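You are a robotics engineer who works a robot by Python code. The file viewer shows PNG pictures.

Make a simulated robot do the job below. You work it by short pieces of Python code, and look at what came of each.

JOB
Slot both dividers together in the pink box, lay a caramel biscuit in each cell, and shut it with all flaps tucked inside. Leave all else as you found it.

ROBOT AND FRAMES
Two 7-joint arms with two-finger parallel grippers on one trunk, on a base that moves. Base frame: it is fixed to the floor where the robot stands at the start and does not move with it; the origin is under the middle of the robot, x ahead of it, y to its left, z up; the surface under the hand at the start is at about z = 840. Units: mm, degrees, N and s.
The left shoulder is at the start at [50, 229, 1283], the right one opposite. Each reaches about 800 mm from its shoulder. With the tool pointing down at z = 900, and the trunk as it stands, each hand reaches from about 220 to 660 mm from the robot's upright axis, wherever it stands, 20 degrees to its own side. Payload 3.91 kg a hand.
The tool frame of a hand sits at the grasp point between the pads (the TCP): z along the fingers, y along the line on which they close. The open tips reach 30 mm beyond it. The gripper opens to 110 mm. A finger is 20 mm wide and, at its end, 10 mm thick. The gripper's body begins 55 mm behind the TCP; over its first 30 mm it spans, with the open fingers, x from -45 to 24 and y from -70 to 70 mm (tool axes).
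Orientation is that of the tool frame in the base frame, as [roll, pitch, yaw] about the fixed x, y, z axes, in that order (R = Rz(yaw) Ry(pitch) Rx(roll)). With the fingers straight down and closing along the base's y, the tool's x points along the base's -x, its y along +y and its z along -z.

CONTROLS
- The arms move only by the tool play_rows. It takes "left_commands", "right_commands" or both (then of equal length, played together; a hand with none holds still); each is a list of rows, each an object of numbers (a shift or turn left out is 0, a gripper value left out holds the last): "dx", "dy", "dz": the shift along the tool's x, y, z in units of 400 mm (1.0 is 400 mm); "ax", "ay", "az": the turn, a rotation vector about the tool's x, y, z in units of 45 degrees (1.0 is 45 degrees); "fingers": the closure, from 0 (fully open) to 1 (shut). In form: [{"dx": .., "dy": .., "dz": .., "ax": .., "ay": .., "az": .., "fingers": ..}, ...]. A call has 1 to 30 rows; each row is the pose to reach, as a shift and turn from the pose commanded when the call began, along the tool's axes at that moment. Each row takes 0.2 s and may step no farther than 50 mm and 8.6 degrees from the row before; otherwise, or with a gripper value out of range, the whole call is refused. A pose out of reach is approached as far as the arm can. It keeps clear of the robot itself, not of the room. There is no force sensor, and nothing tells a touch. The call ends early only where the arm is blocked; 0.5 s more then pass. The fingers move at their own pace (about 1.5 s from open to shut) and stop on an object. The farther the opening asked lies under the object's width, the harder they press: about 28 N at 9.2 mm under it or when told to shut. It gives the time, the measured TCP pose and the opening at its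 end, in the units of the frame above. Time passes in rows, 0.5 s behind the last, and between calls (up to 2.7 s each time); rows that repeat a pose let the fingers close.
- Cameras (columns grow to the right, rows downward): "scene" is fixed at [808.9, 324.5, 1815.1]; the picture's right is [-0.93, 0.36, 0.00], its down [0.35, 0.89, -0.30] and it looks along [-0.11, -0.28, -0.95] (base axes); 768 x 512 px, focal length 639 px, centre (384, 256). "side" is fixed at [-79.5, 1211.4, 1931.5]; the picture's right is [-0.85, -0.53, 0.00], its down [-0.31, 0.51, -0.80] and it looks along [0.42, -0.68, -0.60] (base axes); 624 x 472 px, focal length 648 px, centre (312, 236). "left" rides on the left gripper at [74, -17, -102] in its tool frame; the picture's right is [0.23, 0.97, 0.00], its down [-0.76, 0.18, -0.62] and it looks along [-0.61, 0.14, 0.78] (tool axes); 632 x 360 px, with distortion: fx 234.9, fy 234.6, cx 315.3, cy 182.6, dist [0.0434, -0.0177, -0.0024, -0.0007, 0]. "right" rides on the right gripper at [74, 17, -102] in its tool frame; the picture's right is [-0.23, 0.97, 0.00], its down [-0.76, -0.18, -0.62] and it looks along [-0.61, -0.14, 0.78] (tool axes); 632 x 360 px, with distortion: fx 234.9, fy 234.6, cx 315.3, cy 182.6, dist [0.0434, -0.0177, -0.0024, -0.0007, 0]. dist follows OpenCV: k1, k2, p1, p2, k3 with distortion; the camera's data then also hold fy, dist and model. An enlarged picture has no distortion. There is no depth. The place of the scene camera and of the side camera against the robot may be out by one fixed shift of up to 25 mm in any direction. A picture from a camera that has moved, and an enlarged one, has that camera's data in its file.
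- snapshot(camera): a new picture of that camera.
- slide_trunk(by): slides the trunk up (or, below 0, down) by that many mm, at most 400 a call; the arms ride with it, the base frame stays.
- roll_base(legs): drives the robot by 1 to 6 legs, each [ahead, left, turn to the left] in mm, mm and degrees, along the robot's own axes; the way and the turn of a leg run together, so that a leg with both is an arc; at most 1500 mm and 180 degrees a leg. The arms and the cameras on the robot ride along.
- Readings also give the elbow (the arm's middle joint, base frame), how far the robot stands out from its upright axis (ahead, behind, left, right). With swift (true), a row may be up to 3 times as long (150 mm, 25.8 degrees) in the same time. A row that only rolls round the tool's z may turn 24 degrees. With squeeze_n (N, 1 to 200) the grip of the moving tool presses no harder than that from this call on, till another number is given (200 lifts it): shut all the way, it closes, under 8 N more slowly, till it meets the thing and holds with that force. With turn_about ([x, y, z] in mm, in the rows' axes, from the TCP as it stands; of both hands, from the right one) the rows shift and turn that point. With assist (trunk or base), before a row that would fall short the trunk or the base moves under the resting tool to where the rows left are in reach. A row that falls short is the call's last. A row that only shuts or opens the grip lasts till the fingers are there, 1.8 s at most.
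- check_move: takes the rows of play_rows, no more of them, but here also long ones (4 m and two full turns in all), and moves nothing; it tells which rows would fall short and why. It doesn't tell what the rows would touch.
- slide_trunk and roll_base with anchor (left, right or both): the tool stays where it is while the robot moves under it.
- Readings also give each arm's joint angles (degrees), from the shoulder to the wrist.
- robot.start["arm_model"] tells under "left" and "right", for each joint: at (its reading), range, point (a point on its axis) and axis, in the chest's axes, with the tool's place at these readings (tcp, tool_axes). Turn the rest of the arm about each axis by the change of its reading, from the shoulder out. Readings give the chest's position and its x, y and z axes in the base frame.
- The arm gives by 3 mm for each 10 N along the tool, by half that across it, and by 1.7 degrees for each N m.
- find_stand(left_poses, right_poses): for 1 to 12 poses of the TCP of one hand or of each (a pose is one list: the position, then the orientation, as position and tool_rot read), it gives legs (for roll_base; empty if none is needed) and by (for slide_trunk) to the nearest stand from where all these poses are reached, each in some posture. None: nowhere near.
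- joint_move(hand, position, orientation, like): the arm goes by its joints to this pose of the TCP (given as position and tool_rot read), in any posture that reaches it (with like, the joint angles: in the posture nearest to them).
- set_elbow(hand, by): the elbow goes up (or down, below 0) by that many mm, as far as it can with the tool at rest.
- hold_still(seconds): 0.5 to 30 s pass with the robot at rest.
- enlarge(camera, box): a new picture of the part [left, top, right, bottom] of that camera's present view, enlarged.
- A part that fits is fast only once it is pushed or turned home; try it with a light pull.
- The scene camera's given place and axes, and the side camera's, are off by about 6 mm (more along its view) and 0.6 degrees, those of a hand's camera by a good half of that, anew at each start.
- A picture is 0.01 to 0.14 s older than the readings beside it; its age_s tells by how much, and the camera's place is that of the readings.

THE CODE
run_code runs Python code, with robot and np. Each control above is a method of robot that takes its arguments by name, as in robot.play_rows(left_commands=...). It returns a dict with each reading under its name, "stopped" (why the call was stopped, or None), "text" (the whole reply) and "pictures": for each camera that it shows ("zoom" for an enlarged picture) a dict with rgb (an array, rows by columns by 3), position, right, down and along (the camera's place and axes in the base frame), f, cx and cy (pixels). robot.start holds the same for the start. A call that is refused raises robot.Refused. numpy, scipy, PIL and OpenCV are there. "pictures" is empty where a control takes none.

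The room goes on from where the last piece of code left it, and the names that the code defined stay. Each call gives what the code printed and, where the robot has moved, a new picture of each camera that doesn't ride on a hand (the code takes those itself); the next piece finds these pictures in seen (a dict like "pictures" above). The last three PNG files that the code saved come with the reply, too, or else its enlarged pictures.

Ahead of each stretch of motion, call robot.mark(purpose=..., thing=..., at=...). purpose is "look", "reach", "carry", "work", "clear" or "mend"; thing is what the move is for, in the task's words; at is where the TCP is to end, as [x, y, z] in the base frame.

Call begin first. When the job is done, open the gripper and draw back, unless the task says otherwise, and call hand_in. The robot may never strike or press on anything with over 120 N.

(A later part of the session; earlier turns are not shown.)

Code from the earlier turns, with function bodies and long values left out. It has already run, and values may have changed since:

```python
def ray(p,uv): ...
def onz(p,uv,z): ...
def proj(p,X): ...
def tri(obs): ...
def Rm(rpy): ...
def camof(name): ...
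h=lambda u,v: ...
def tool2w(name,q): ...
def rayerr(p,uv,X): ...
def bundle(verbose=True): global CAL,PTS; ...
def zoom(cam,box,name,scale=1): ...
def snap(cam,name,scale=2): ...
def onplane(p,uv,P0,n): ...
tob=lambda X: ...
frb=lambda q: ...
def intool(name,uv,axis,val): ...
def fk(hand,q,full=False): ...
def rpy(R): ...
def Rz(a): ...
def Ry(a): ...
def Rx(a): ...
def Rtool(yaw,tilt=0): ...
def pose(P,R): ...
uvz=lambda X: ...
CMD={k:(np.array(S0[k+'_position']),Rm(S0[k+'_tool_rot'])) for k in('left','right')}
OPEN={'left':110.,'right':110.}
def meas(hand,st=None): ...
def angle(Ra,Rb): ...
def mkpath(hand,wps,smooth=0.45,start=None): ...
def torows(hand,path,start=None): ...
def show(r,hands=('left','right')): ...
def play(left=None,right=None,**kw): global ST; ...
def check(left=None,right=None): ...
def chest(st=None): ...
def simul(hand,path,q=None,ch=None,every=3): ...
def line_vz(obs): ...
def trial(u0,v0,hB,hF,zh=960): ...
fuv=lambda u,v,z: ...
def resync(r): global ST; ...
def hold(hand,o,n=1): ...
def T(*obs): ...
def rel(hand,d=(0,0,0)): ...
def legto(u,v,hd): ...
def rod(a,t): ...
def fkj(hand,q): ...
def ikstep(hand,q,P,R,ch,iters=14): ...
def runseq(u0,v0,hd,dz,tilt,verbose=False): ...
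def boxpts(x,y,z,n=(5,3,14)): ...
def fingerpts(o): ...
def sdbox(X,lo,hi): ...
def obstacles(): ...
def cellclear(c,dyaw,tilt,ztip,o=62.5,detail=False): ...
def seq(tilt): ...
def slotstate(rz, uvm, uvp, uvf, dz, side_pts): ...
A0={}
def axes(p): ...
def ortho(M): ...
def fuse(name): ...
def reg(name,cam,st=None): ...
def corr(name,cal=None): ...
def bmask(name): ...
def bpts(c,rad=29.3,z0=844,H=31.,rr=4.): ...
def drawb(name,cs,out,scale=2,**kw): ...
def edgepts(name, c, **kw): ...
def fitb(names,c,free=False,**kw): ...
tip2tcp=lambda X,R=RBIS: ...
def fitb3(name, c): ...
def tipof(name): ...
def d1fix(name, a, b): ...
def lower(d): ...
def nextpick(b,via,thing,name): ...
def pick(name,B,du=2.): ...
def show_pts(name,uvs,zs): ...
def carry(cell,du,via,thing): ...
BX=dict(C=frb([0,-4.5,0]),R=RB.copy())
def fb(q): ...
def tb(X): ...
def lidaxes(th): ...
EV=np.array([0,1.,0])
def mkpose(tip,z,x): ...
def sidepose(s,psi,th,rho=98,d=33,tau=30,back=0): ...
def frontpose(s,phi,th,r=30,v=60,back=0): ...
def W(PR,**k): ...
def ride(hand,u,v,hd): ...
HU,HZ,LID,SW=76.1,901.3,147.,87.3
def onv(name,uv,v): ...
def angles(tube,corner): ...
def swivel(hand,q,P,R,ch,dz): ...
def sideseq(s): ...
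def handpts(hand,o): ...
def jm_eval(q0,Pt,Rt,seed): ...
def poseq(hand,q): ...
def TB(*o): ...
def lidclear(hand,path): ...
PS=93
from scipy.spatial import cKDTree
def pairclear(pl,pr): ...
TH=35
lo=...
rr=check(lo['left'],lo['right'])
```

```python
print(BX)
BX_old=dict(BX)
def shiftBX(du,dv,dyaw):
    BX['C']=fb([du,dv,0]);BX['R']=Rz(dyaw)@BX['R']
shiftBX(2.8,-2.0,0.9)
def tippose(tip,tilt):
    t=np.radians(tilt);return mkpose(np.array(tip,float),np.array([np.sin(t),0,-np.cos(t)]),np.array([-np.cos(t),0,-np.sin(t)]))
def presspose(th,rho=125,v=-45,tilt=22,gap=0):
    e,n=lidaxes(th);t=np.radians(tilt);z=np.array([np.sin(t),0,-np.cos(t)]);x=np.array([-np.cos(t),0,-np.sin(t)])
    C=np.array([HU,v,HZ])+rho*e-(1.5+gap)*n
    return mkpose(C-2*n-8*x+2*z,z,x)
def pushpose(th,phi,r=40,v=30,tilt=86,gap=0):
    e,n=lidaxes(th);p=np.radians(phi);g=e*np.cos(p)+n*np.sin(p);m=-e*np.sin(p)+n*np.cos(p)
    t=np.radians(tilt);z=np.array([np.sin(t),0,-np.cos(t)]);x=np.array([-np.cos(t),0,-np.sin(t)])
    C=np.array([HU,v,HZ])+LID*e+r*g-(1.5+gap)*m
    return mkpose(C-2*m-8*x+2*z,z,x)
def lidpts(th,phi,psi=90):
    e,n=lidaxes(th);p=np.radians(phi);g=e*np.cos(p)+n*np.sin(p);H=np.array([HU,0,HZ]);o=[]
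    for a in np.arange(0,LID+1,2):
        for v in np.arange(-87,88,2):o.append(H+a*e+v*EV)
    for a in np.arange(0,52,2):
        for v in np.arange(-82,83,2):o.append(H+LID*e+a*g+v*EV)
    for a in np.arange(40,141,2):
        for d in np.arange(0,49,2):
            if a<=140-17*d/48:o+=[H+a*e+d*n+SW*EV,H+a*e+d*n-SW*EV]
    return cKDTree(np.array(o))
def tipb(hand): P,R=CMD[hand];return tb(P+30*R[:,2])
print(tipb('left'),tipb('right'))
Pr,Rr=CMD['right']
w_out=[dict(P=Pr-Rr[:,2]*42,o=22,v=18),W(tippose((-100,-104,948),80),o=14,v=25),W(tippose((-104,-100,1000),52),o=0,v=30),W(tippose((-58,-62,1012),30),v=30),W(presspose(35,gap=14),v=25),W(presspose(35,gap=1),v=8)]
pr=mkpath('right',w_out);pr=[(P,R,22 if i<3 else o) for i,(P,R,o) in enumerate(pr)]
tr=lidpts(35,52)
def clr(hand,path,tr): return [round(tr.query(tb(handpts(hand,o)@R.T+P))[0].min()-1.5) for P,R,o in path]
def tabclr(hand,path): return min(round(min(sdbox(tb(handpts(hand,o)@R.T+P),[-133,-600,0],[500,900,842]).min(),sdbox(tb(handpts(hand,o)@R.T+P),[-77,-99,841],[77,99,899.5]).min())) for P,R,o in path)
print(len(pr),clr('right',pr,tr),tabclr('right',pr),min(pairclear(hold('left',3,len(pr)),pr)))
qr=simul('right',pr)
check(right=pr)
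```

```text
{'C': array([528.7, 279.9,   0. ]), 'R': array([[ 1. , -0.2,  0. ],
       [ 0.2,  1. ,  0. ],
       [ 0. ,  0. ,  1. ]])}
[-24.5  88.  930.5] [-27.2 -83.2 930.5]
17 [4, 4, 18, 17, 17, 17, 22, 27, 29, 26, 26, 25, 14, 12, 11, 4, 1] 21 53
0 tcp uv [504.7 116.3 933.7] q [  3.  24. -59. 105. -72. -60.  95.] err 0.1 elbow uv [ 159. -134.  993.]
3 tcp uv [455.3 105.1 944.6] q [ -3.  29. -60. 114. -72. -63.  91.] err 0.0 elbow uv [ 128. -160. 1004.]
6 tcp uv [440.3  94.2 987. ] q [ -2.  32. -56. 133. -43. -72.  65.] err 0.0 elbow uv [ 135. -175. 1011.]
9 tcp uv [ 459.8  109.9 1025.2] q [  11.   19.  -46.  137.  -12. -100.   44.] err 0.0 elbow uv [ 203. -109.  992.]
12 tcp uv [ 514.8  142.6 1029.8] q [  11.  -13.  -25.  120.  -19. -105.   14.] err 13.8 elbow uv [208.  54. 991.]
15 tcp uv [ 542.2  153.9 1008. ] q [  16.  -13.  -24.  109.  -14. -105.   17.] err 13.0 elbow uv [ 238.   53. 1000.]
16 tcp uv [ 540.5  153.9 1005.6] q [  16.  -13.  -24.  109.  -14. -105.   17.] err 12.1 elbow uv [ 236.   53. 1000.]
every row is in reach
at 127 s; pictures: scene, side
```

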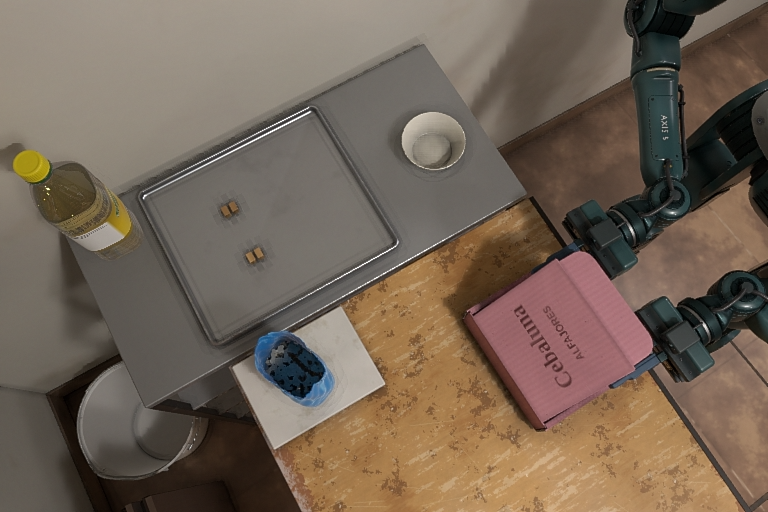

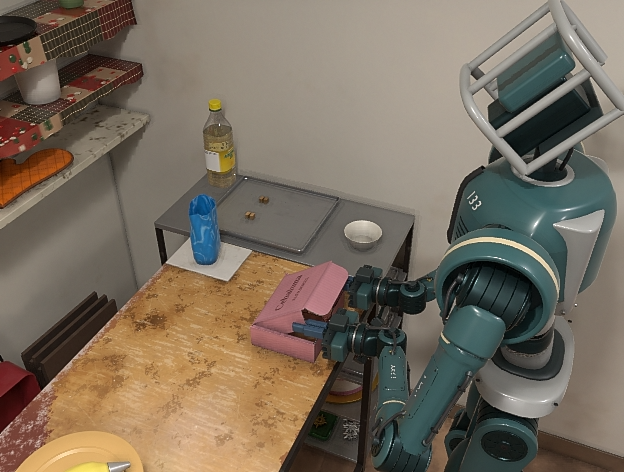

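```python
def axes(tilt,yaw):
    t=np.radians(tilt);return Rz(yaw)@np.array([np.sin(t),0,-np.cos(t)]),Rz(yaw)@np.array([-np.cos(t),0,-np.sin(t)])
def tippose(tip,tilt,yaw=0): z,x=axes(tilt,yaw);return mkpose(np.array(tip,float),z,x)
def presspose(th,rho=128,v=-40,tilt=34,yaw=35,gap=0):
    e,n=lidaxes(th);z,x=axes(tilt,yaw);y=np.cross(z,x)
    C=np.array([HU,v,HZ])+rho*e-(1.5+gap)*n
    return mkpose(C-2*n-8*x-8*y*np.sign(y@lidaxes(20)[1])+2*z,z,x)
w_out=[dict(P=Pr-Rr[:,2]*42,o=22,v=18),W(tippose((-90,-110,948),78,8),o=14,v=25),W(tippose((-90,-110,998),56,20),o=0,v=30),W(tippose((-56,-66,1012),39,32),v=30),W(presspose(35,gap=14),v=25),W(presspose(35,gap=1),v=8)]
pr=mkpath('right',w_out);pr=[(P,R,22 if i<3 else o) for i,(P,R,o) in enumerate(pr)]
print(len(pr),clr('right',pr,tr),tabclr('right',pr),min(pairclear(hold('left',3,len(pr)),pr)))
qr=simul('right',pr,every=2)
dn=mkpath('right',[W(presspose(a)) for a in np.arange(30,-3,-4)],start=pr[-1][:2]);simul('right',dn,q=qr,every=2)
check(right=pr+dn)
# left hand
Pl0,Rl0=CMD['left']
w_l=[dict(P=Pl0-Rl0[:,2]*42,o=22,v=18),W(tippose((-108,80,938),86,0),o=8,v=25),W(tippose((-116,55,965),86,0),o=0,v=25),W(pushpose(30,52,gap=12),v=20),W(pushpose(30,52,gap=0),v=10)]
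pl=mkpath('left',w_l);pl=[(P,R,22 if i<3 else o) for i,(P,R,o) in enumerate(pl)]
print(len(pl),clr('left',pl,tr),clr('left',pl,lidpts(30,52)),tabclr('left',pl))
ql=simul('left',pl,every=2)
sched=[(30,52),(28.5,62),(27,72),(25.5,82),(24,91),(22.5,98),(21,102)]
pf=mkpath('left',[W(pushpose(*s),n=1.3) for s in sched[1:]],start=pl[-1][:2]);prf=mkpath('right',[W(presspose(s[0]),n=1.3) for s in sched[1:]],start=presspose(30))
simul('left',pf,q=ql,every=2);print(tabclr('left',pf),pairclear(pf,prf))
check(left=pl+pf)
```

```text
16 [4, 4, 18, 16, 14, 17, 24, 32, 28, 23, 22, 14, 14, 14, 7, 4] 21 53
0 tcp uv [504.5 116.3 933.7] q [  3.  24. -59. 105. -72. -60.  95.] err 0.1 elbow uv [ 159. -134.  993.]
2 tcp uv [471.9 114.1 937.8] q [ -1.  26. -60. 110. -74. -62.  94.] err 0.0 elbow uv [ 139. -147.  998.]
4 tcp uv [451.9  84.5 957.2] q [ -2.  41. -59. 124. -59. -55.  85.] err 0.0 elbow uv [ 135. -213. 1036.]
6 tcp uv [453.7  79.7 991.3] q [  7.  49. -58. 136. -27. -59.  67.] err 0.1 elbow uv [ 171. -246. 1068.]
8 tcp uv [ 465.4   88.4 1019.4] q [ 21.  49. -56. 139.   6. -66.  51.] err 3.1 elbow uv [ 222. -248. 1086.]
10 tcp uv [ 493.9  118.1 1032.4] q [ 36.  42. -56. 132.  30. -77.  39.] err 0.1 elbow uv [ 287. -218. 1093.]
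12 tcp uv [ 532.4  140.4 1021.7] q [ 43.  35. -58. 120.  38. -78.  32.] err 0.0 elbow uv [ 322. -187. 1095.]
14 tcp uv [ 540.2  147.1 1008.5] q [ 43.  33. -59. 116.  38. -77.  30.] err 0.1 elbow uv [ 327. -178. 1093.]
15 tcp uv [ 538.5  147.1 1006.1] q [ 43.  33. -59. 116.  38. -77.  30.] err 0.0 elbow uv [ 325. -179. 1092.]
0 tcp uv [533.9 147.  999. ] q [ 42.  33. -60. 117.  37. -76.  31.] err 0.0 elbow uv [ 321. -180. 1089.]
2 tcp uv [519.  146.6 967.5] q [ 37.  34. -62. 117.  32. -72.  32.] err 0.0 elbow uv [ 305. -184. 1077.]
4 tcp uv [513.  146.4 934.7] q [ 34.  34. -64. 114.  29. -68.  32.] err 0.0 elbow uv [ 292. -184. 1068.]
5 tcp uv [512.7 146.4 928. ] q [ 34.  34. -64. 113.  28. -67.  31.] err 0.1 elbow uv [ 290. -184. 1066.]
every row is in reach
11 [9, 9, 16, 23, 23, 22, 21, 12, 3, 1, 0] [5, 6, 6, 7, 8, 15, 16, 10, 10, 4, 1] 22
0 tcp uv [503.1 285.5 933.7] q [ 15.  27. -74. 104. -65. -73.  99.] err 0.0 elbow uv [ 215.  556. 1009.]
2 tcp uv [471.4 284.  936.5] q [ 12.  28. -76. 107. -68. -77.  98.] err 0.0 elbow uv [ 199.  561. 1007.]
4 tcp uv [431.4 275.3 941.4] q [  8.  28. -79. 110. -73. -80.  95.] err 0.0 elbow uv [ 182.  561. 1003.]
6 tcp uv [422.4 249.1 967.6] q [  8.  24. -80. 113. -74. -83.  88.] err 0.0 elbow uv [182. 540. 995.]
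8 tcp uv [442.4 228.3 981.2] q [ 11.  19. -78. 112. -71. -82.  85.] err 0.0 elbow uv [196. 518. 990.]
10 tcp uv [448.3 226.4 973. ] q [ 11.  19. -78. 109. -71. -81.  86.] err 0.0 elbow uv [198. 516. 990.]
0 tcp uv [448.6 226.4 970.1] q [ 11.  19. -78. 109. -71. -81.  87.] err 0.0 elbow uv [198. 516. 990.]
2 tcp uv [451.3 226.5 956.1] q [ 11.  19. -78. 106. -71. -80.  90.] err 0.1 elbow uv [198. 515. 990.]
4 tcp uv [456.4 226.6 943.3] q [ 11.  18. -78. 103. -72. -79.  92.] err 0.1 elbow uv [200. 513. 990.]
6 tcp uv [462.4 226.8 933.3] q [ 12.  18. -78. 101. -71. -79.  94.] err 0.1 elbow uv [202. 511. 990.]
8 tcp uv [466.5 226.9 926.2] q [ 12.  18. -78.  99. -72. -78.  95.] err 0.0 elbow uv [204. 509. 989.]
9 tcp uv [467.1 226.9 925. ] q [ 12.  18. -78.  98. -72. -78.  95.] err 0.0 elbow uv [204. 509. 989.]
14 [68, 69, 69, 69, 69, 69, 68, 68, 68, 67]
every row is in reach
at 127 s; pictures: scene, side
```

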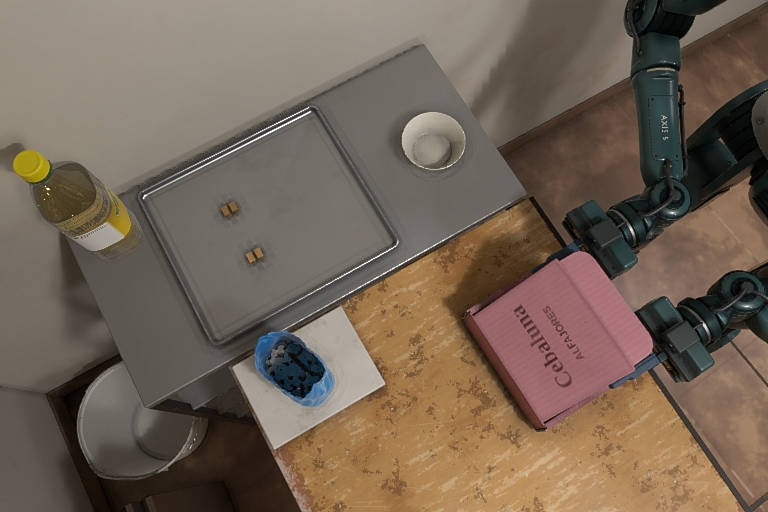

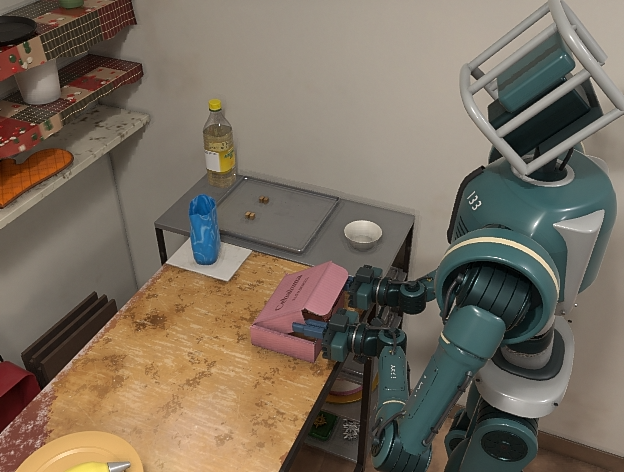

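```python
p1=hold('right',22,1)+[(P,R,22) for P,R,o in mkpath('right',[dict(P=Pr-Rr[:,2]*46,v=20)])]
w2=[W(tippose((-76,-118,952),76,10),o=10,v=25),W(tippose((-72,-120,996),55,21),o=0,v=30),W(tippose((-50,-72,1012),39,32),v=30),W(presspose(35,gap=14),v=25),W(presspose(35,gap=2),v=9)]
OPEN['right']=22;p2=mkpath('right',w2,start=p1[-1][:2]);OPEN['right']=0
print(len(p2),clr('right',p2,tr),tabclr('right',p2),min(pairclear(hold('left',3,len(p2)),p2)))
qr=simul('right',p1+p2,every=3)
if min(clr('right',p2,tr)[:-3])>=9:
    robot.mark(purpose='clear',thing='right side flap',at=[float(x) for x in p1[-1][0]])
    r=play(right=p1)
    if not r['stopped']:
        robot.mark(purpose='reach',thing='lid of the pink box',at=[float(x) for x in p2[-1][0]])
        r=play(right=p2)
    zoom('scene',[450,230,670,450],'c_p',2);zoom('side',[236,240,370,372],'s_p',2);snap('right','r_p')
```

```text
13 [19, 14, 20, 25, 30, 36, 28, 21, 17, 13, 15, 8, 5] 28 63
0 tcp uv [511.3 116.2 933.1] q [  3.  24. -58. 104. -72. -59.  95.] err 0.0 elbow uv [ 163. -132.  993.]
3 tcp uv [472.1 116.8 936.6] q [ -1.  25. -60. 108. -75. -63.  95.] err 0.0 elbow uv [ 139. -141.  995.]
6 tcp uv [465.   90.3 950.9] q [ -2.  36. -59. 119. -63. -56.  88.] err 0.0 elbow uv [ 138. -195. 1023.]
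9 tcp uv [471.5  70.1 995.9] q [ 13.  52. -58. 135. -16. -57.  64.] err 0.0 elbow uv [ 190. -258. 1086.]
12 tcp uv [ 495.5  103.9 1029.6] q [ 37.  47. -60. 133.  28. -71.  43.] err 0.0 elbow uv [ 280. -238. 1109.]
15 tcp uv [ 541.9  145.  1016.6] q [ 47.  35. -62. 117.  40. -75.  33.] err 0.0 elbow uv [ 335. -186. 1109.]
17 tcp uv [ 539.1  147.1 1006.9] q [ 46.  34. -63. 116.  39. -75.  33.] err 0.0 elbow uv [ 333. -185. 1105.]
t 128.6 stopped None base [54.6, 217.1, 8.1] chest z 1283.0 out [453.0, 295.0, 415.0, 414.0]
  right [444.2 182.  937. ] [154.8, 84.7, 161.8] open 21.6 err [ 0.2 -0.1 -0.2] 0.39 | box [-98.  -89.3 937. ] elbow uv [ 136.2 -140.8  997.3] q [-1.5, 25.5, -61.1, 108.9, -76.1, -63.4, 94.7]
t 131.5 stopped None base [54.6, 217.1, 8.1] chest z 1283.6 out [480.0, 295.0, 415.0, 456.0]
  right [ 512.5  223.2 1007.1] [-180.0, 34.0, -135.3] open 0.0 err [-0.1  0.6  0.2] 0.05 | box [ -24.5  -58.2 1007.1] elbow uv [ 334.4 -186.5 1105.7] q [46.2, 33.9, -63.2, 115.7, 39.1, -74.6, 32.8]
Traceback (most recent call last):
  File "code105", line 13, in <module>
    zoom('scene',[450,230,670,450],'c_p',2);zoom('side',[236,240,370,372],'s_p',2);snap('right','r_p')
                                                                                   ~~~~^^^^^^^^^^^^^^^
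  File "code9", line 10, in snap
    p=_snap(cam,name,scale); reg(name,cam); return p
                             ~~~^^^^^^^^^^
  File "code47", line 17, in reg
    else: POSE[name]=(cam,*meas(cam,st));fuse(name)
                                         ~~~~^^^^^^
  File "code47", line 10, in fuse
    cam,P,R=POSE[name];p=Z[name];R2=ortho(axes(p))@A0[cam].T;P2=p['position']-R2@NOM[cam]
                                          ~~~~^^^
TypeError: axes() missing 1 required positional argument: 'yaw'
at 132 s; pictures: scene, side, c_p.png, s_p.png, r_p.png
```

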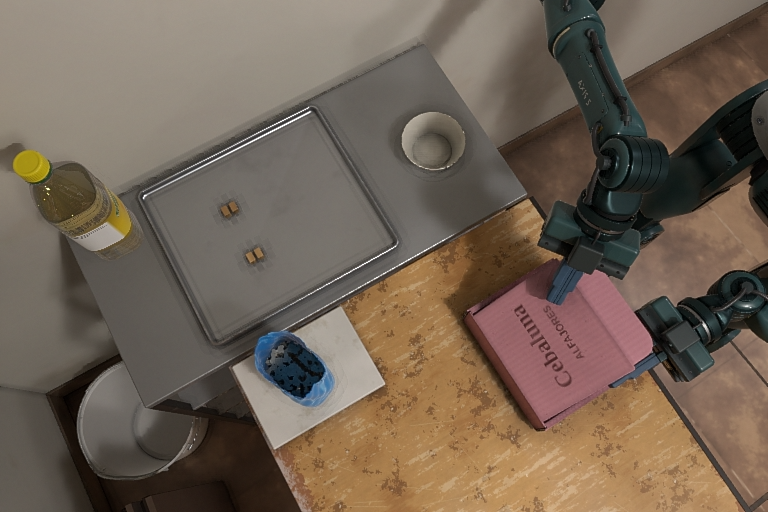

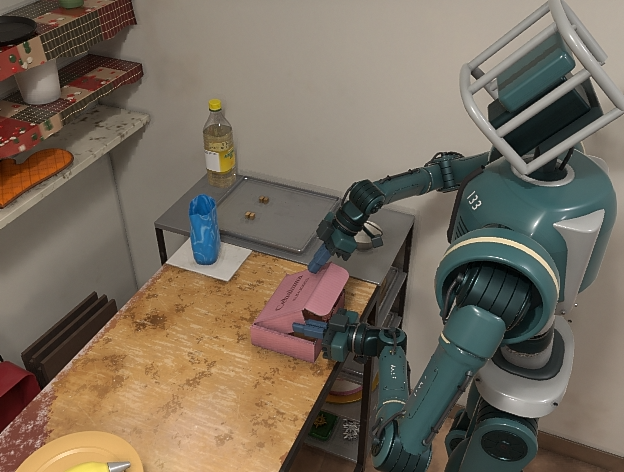

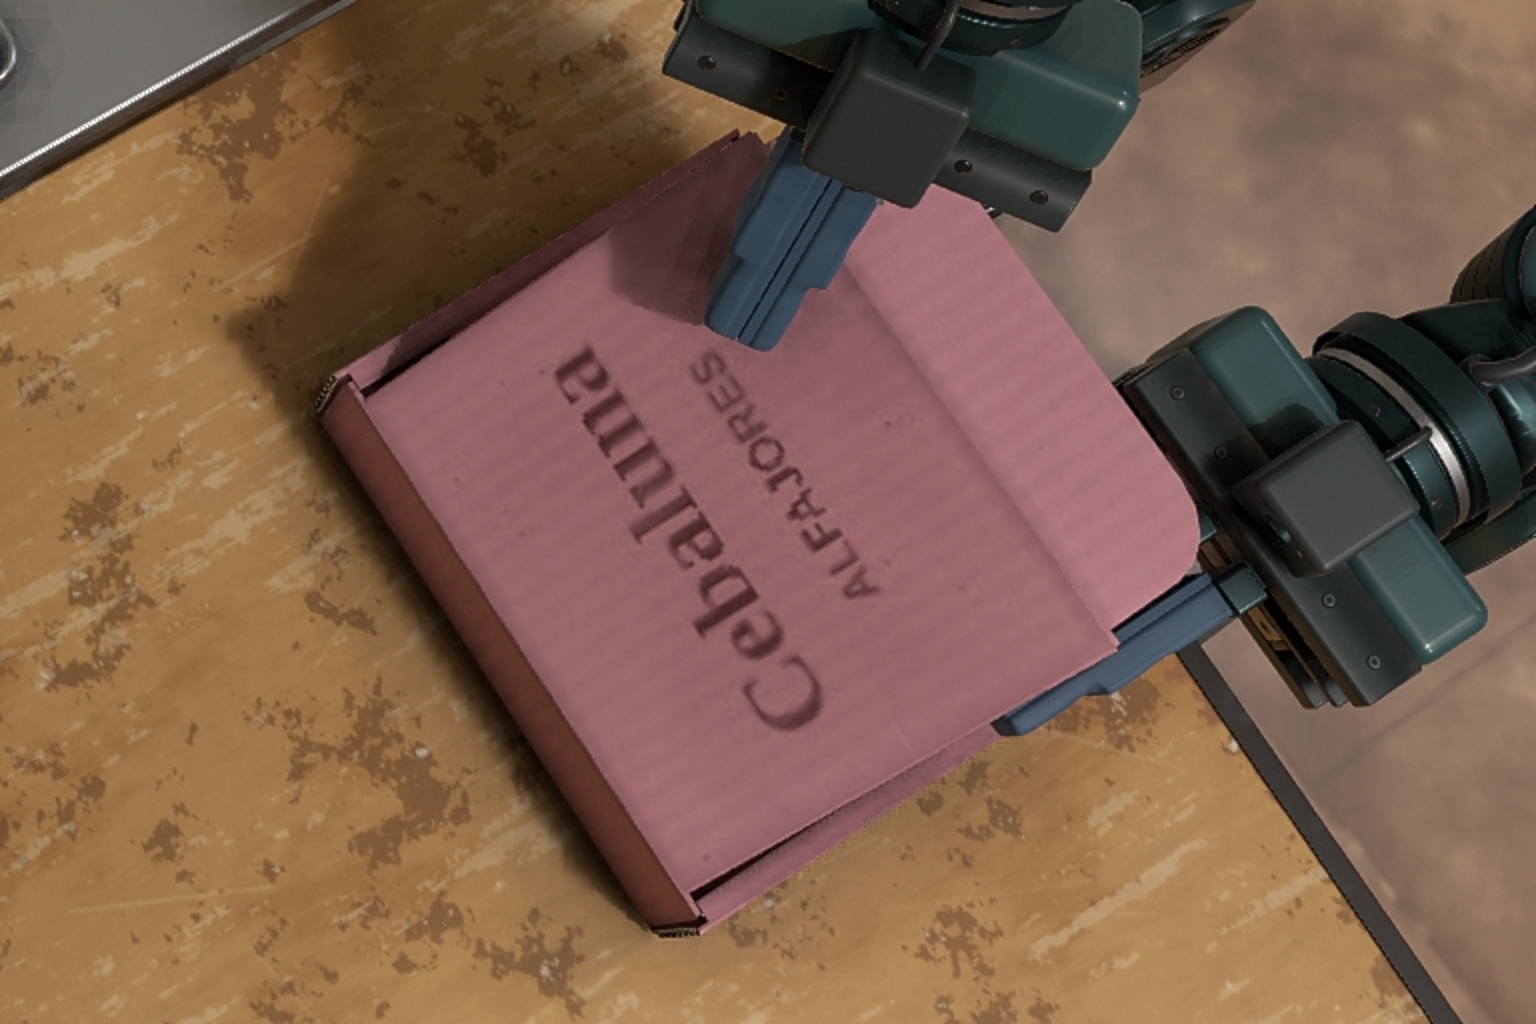

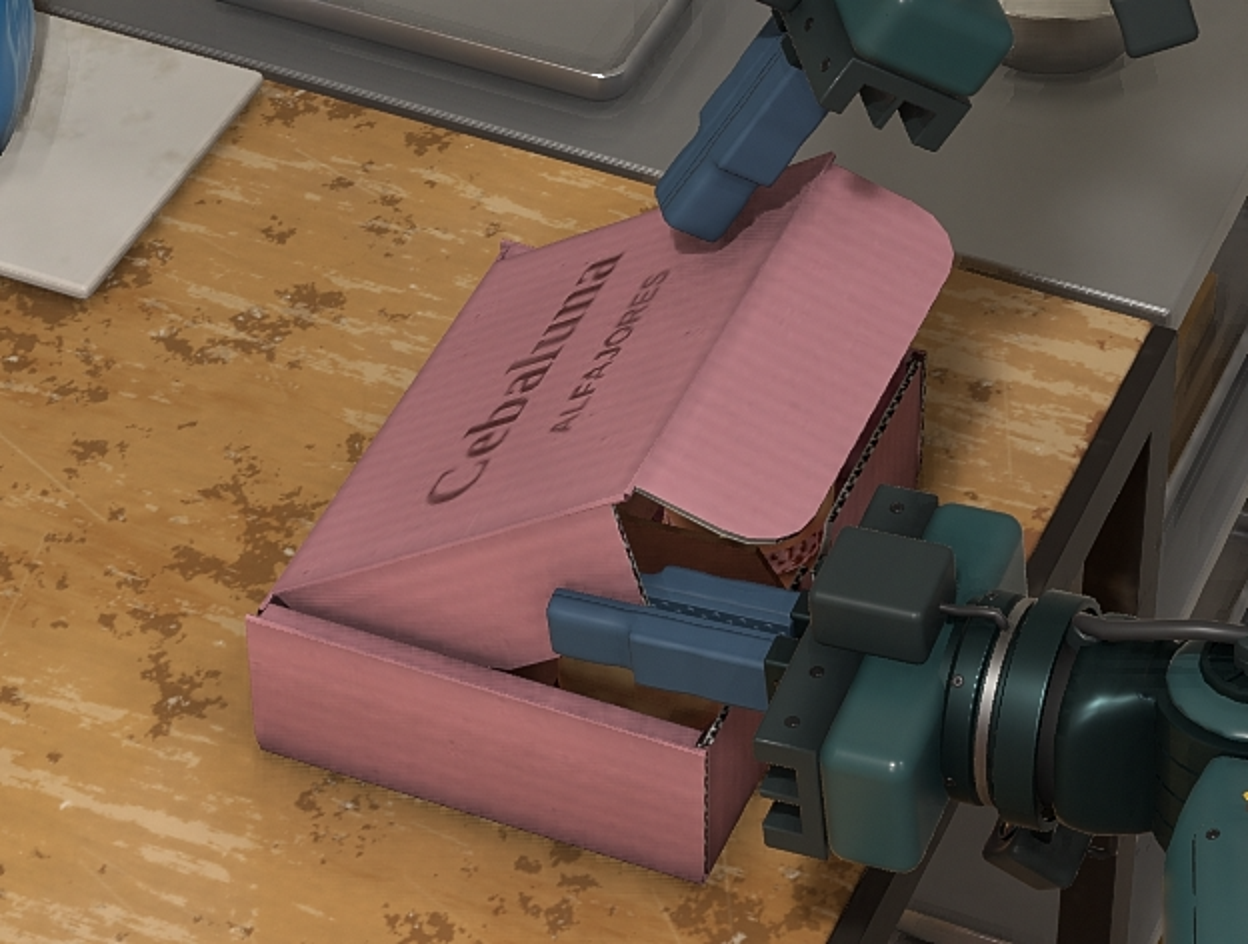

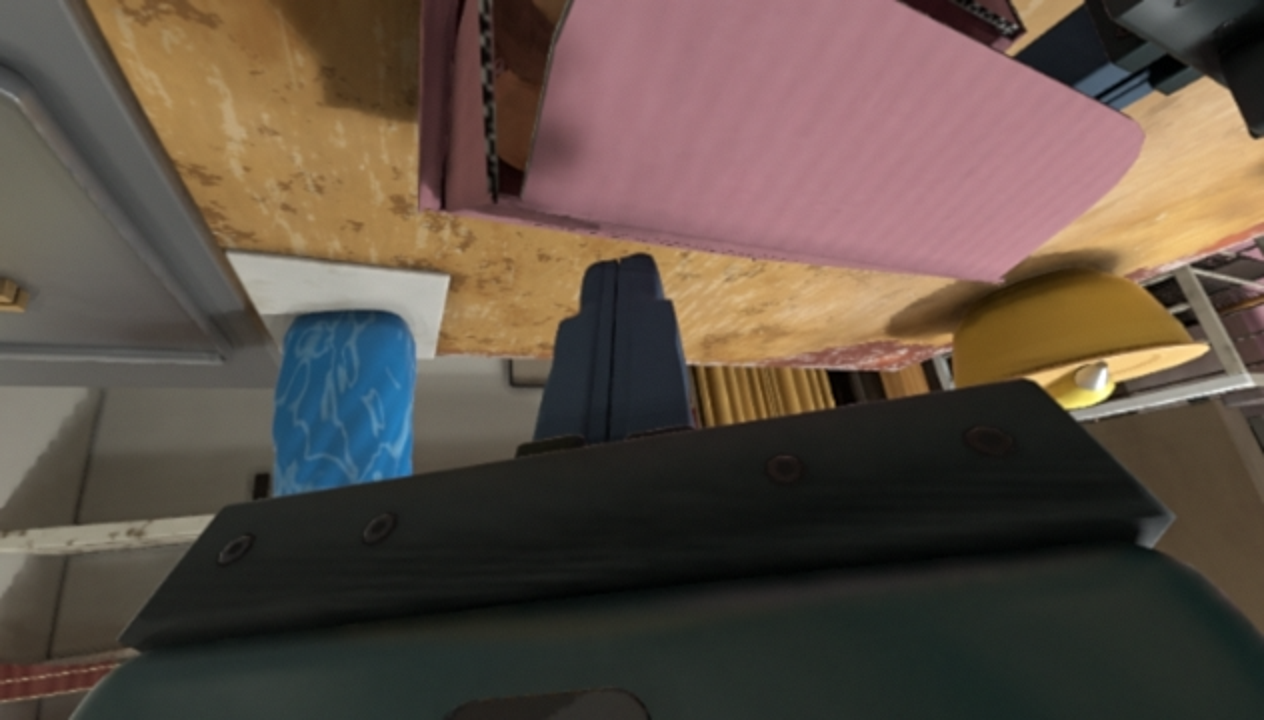

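```python
def axes(p): return np.array([p['right'],p['down'],p['along']],float).T
def taxes(tilt,yaw):
    t=np.radians(tilt);return Rz(yaw)@np.array([np.sin(t),0,-np.cos(t)]),Rz(yaw)@np.array([-np.cos(t),0,-np.sin(t)])
def tippose(tip,tilt,yaw=0): z,x=taxes(tilt,yaw);return mkpose(np.array(tip,float),z,x)
def presspose(th,rho=128,v=-40,tilt=34,yaw=35,gap=0):
    e,n=lidaxes(th);z,x=taxes(tilt,yaw);y=np.cross(z,x)
    C=np.array([HU,v,HZ])+rho*e-(1.5+gap)*n
    return mkpose(C-2*n-8*x-8*y*np.sign(y@lidaxes(20)[1])+2*z,z,x)
print(A0['right'])
Pl0,Rl0=CMD['left']
p1=hold('left',22,1)+[(P,R,22) for P,R,o in mkpath('left',[dict(P=Pl0-Rl0[:,2]*46,v=20)])]
robot.mark(purpose='clear',thing='left side flap',at=[float(x) for x in p1[-1][0]])
r=play(left=p1)
zoom('scene',[450,230,670,450],'c_q',2);zoom('side',[236,240,370,372],'s_q',2);snap('right','r_q')
```

```text
[[-0.2 -0.8 -0.6]
 [ 1.  -0.2 -0.1]
 [ 0.  -0.6  0.8]]
t 133.4 stopped None base [54.6, 217.1, 8.1] chest z 1283.0 out [480.0, 295.0, 422.0, 456.0]
  left [416.9 347.4 936.1] [-154.0, 84.6, -143.9] open 21.4 err [-1.4  0.1 -1.1] 0.42 | box [-101.4   78.3  936.1] elbow uv [ 199.   563.5 1006.8] q [11.2, 28.5, -76.8, 108.5, -69.2, -77.6, 98.2]
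at 133 s; pictures: scene, side, c_q.png, s_q.png, r_q.png
```

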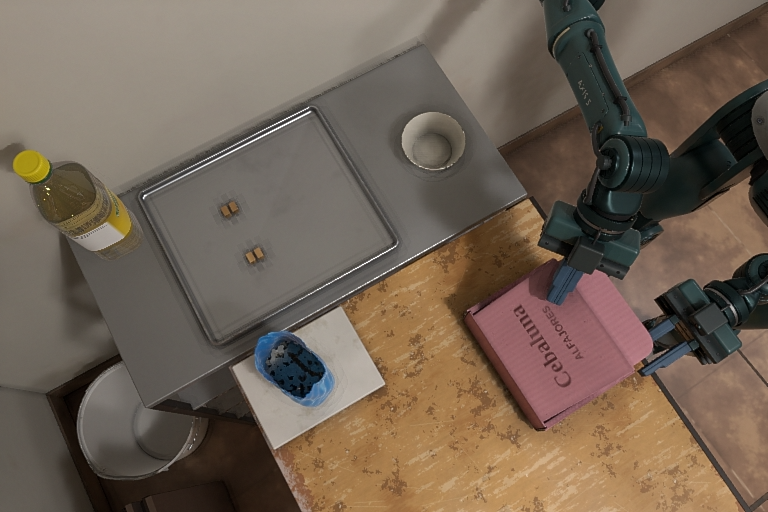

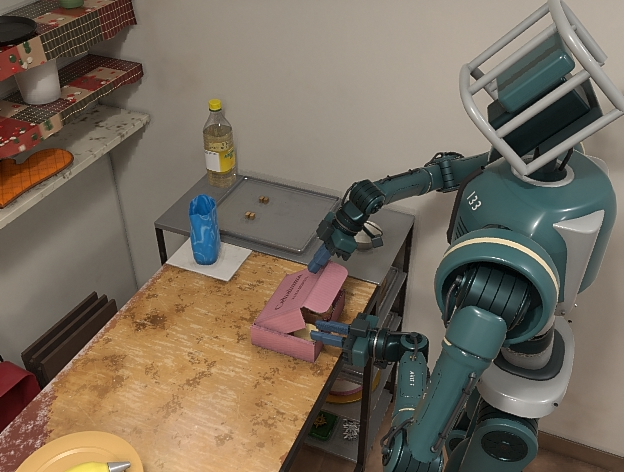

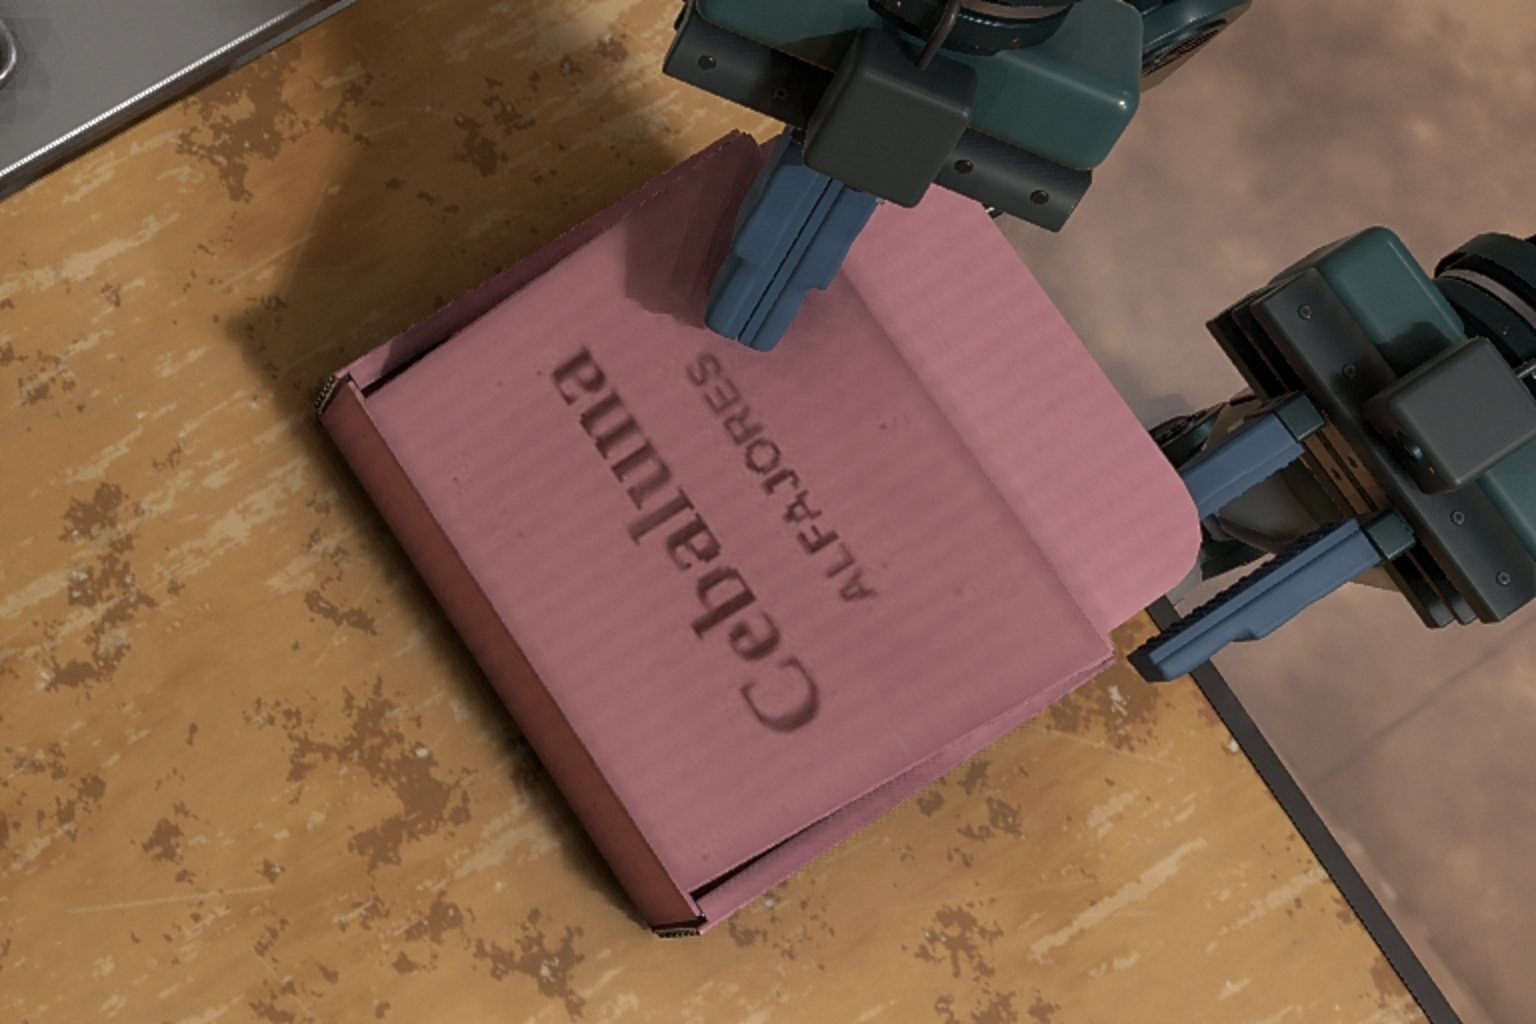

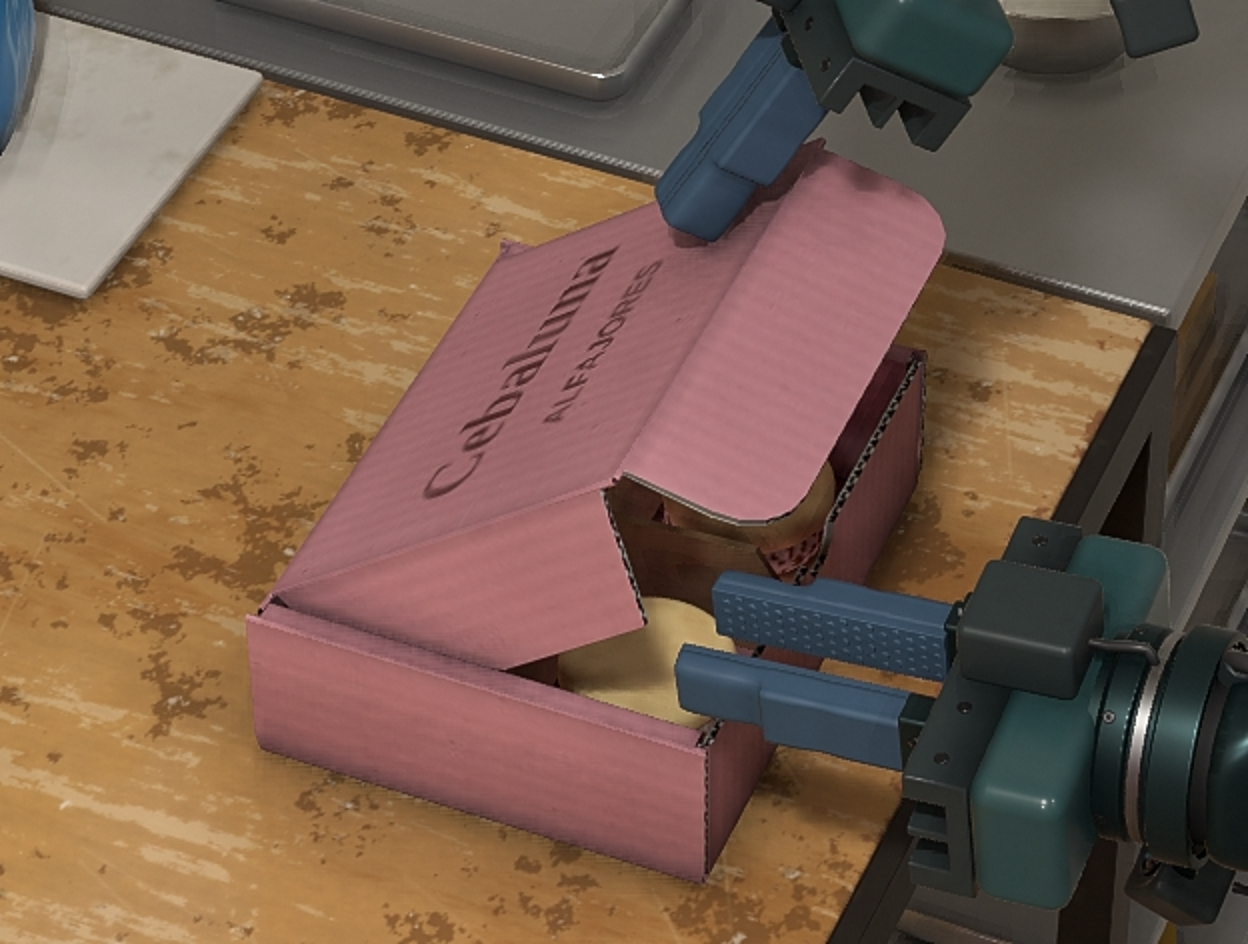

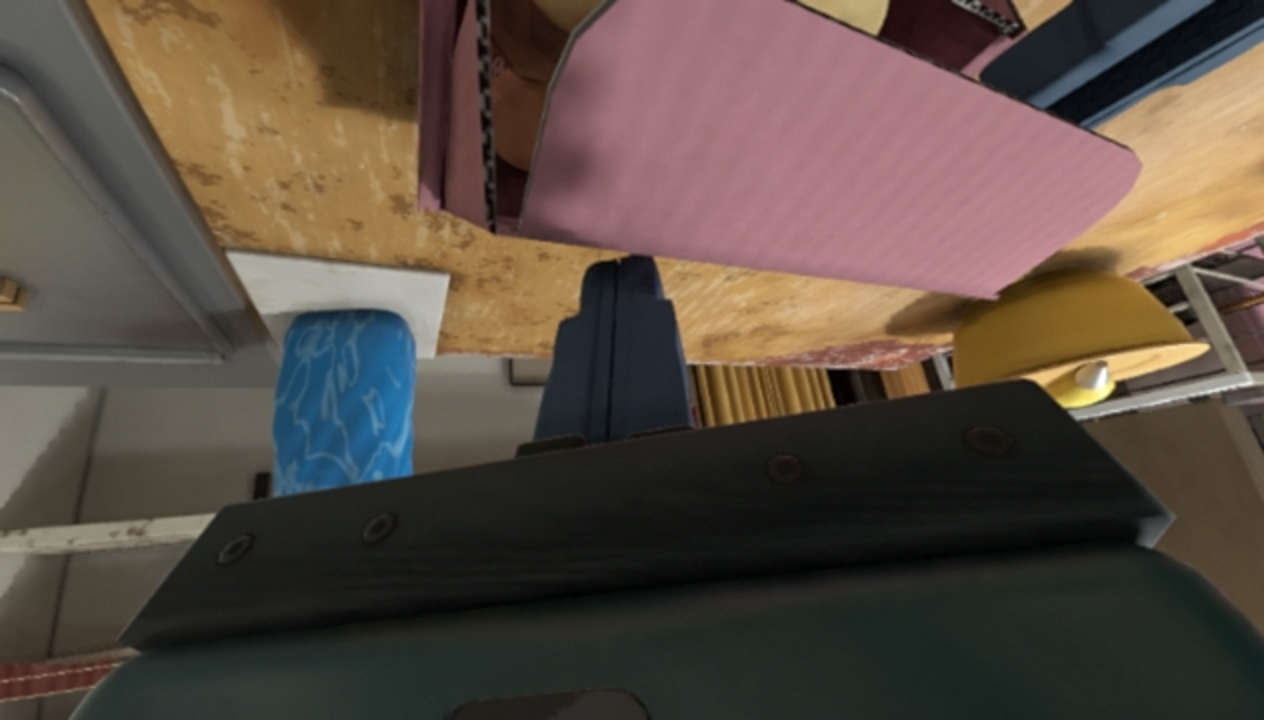

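```python
print('back-left rim',TB(('s_q',h(248,617)),('c_q',h(703,934))))
print('back-right rim',TB(('s_q',h(503,241)),('c_q',h(337,373))))
print('front-right rim',TB(('s_q',h(926,352)),('c_q',h(737,130))))
print('tube L',TB(('s_q',h(616,482)),('c_q',h(1112,649))))
print('tube R',TB(('s_q',h(823,140)),('c_q',h(749,135))))
print('front-left rim',onv('s_q',(706,748),99),onv('s_q',(706,748),98),'foot',onv('s_q',(705,881),99))
angles(onv('s_q',(616,483),87.4),onv('s_q',(768,522),76.3))
print('flap edge',[tb(onz(corr('c_q'),h(*p),979)).round(1) for p in[(1000,233),(1180,478)]])
```

```text
back-left rim (array([ 77. ,  98.7, 899.8]), array([0., 0.]))
back-right rim (array([ 75.9, -99.4, 899.5]), array([0.5, 0.5]))
front-right rim (array([-78.4, -98.7, 899.5]), array([0., 0.]))
tube L (array([-43.6,  86.5, 988.6]), array([0.1, 0.1]))
tube R (array([-44.7, -85.8, 990.2]), array([0.1, 0.1]))
front-left rim [-77.4  99.  901.6] [-77.   98.  900.4] foot [-77.3  99.  842.6]
tube [-43.9  87.4 989.1] corner [-87.9  76.3 979. ] lid 36.2 len 148.7 flap fold 49.0 len 45.1
flap edge [array([-94. , -24.8, 979. ]), array([-93.8,  59.3, 979. ])]
at 133 s; pictures: none, as the robot has not moved
```

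```python
shiftBX(-0.6,-0.3,-0.33)
print(tipb('left'),tipb('right'),tb(CMD['right'][0]-presspose(35.9)[0])-tb([0,0,0]))
tr=lidpts(36.2,50)
w2=[W(tippose((-110,78,944),86,0),o=6,v=25),W(tippose((-112,48,990),86,0),o=0,v=28),W(pushpose(36.2,50,gap=9),v=22),W(pushpose(36.2,50,gap=1),v=10)]
p2=mkpath('left',w2)
print(len(p2),clr('left',p2,tr),tabclr('left',p2),min(pairclear(p2,hold('right',0,len(p2)))))
ql=simul('left',p2)
sched=[(33.5,60),(31,69),(28.5,78),(26,87),(23.5,96),(21.5,102)]
OPEN['left']=0
pf=mkpath('left',[W(pushpose(*s),n=1.5) for s in sched],start=p2[-1][:2]);prf=mkpath('right',[W(presspose(s[0]-0.2),n=1.5) for s in sched])
OPEN['left']=22
simul('left',pf,q=ql);print(len(pf),len(prf),tabclr('left',pf),min(pairclear(pf,prf)))
rr=check(left=p2+pf,right=hold('right',0,len(p2))+prf)
if 'every row is in reach' in rr['text'] and min(clr('left',p2,tr)[:-3])>=6:
    robot.mark(purpose='reach',thing='front flap of the pink box',at=[float(x) for x in p2[-1][0]])
    r=play(left=p2)
    if not r['stopped']:
        robot.mark(purpose='work',thing='front flap of the pink box',at=[float(x) for x in pf[-1][0]])
        r=play(left=pf,right=prf)
    zoom('scene',[450,230,670,450],'c_r',2);zoom('side',[240,260,360,372],'s_r',2);zoom('side',[290,300,340,360],'s_r2',2)
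```

```text
[-70.2  87.4 934.6] [-13.8 -41.9 982. ] [0.8 0.1 0. ]
8 [26, 24, 21, 21, 16, 9, 5, 1] 28 61
0 tcp uv [455.2 282.  939.1] q [ 11.  28. -77. 109. -70. -78.  97.] err 0.0 elbow uv [ 193.  563. 1006.]
3 tcp uv [423.2 253.4 977.9] q [  9.  25. -80. 116. -73. -83.  87.] err 0.0 elbow uv [184. 546. 997.]
6 tcp uv [453.8 227.1 996. ] q [ 12.  19. -77. 113. -68. -82.  82.] err 0.0 elbow uv [206. 517. 992.]
7 tcp uv [455.  226.9 992.9] q [ 13.  19. -77. 113. -68. -81.  83.] err 0.0 elbow uv [206. 517. 992.]
0 tcp uv [454.7 226.9 989.2] q [ 12.  19. -78. 112. -69. -81.  84.] err 0.0 elbow uv [205. 517. 992.]
3 tcp uv [454.2 226.9 964.3] q [ 12.  19. -78. 108. -70. -80.  88.] err 0.1 elbow uv [202. 517. 991.]
6 tcp uv [458.9 227.  943.2] q [ 12.  19. -79. 103. -71. -79.  92.] err 0.1 elbow uv [203. 514. 990.]
9 tcp uv [466.  227.2 927.8] q [ 12.  18. -79.  99. -71. -78.  95.] err 0.0 elbow uv [205. 511. 990.]
10 tcp uv [466.8 227.2 926.2] q [ 12.  18. -79.  99. -71. -78.  95.] err 0.0 elbow uv [205. 511. 990.]
11 11 15 64
every row is in reach
t 135.8 stopped None base [54.6, 217.1, 8.1] chest z 1283.4 out [480.0, 295.0, 374.0, 456.0]
  left [417.6 290.5 994.2] [-179.6, 86.0, -170.2] open 0.0 err [-0.4  0.9  1.3] 0.04 | box [-108.8   21.9  994.2] elbow uv [234.8 523.5 999.7] q [18.5, 20.5, -83.4, 113.2, -65.0, -86.9, 85.3]
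t 138.5 stopped None base [54.6, 217.1, 8.1] chest z 1283.0 out [463.0, 295.0, 365.0, 460.0]
  left [429.3 291.7 927.4] [-179.6, 86.0, -170.3] open 0.0 err [-0.2  0.2  1.2] 0.13 | box [-97.   21.4 927.4] elbow uv [232.4 516.2 997.8] q [17.7, 19.0, -84.6, 99.3, -67.2, -82.9, 97.1]
  right [495.9 219.6 978.5] [-179.9, 34.1, -135.5] open 0.0 err [ 0.3  0.  -0.2] 0.13 | box [-41.4 -59.4 978.5] elbow uv [ 317.7 -188.5 1091.6] q [42.1, 35.0, -65.0, 116.9, 34.4, -72.0, 34.2]
at 138 s; pictures: scene, side, c_r.png, s_r.png, s_r2.png
```

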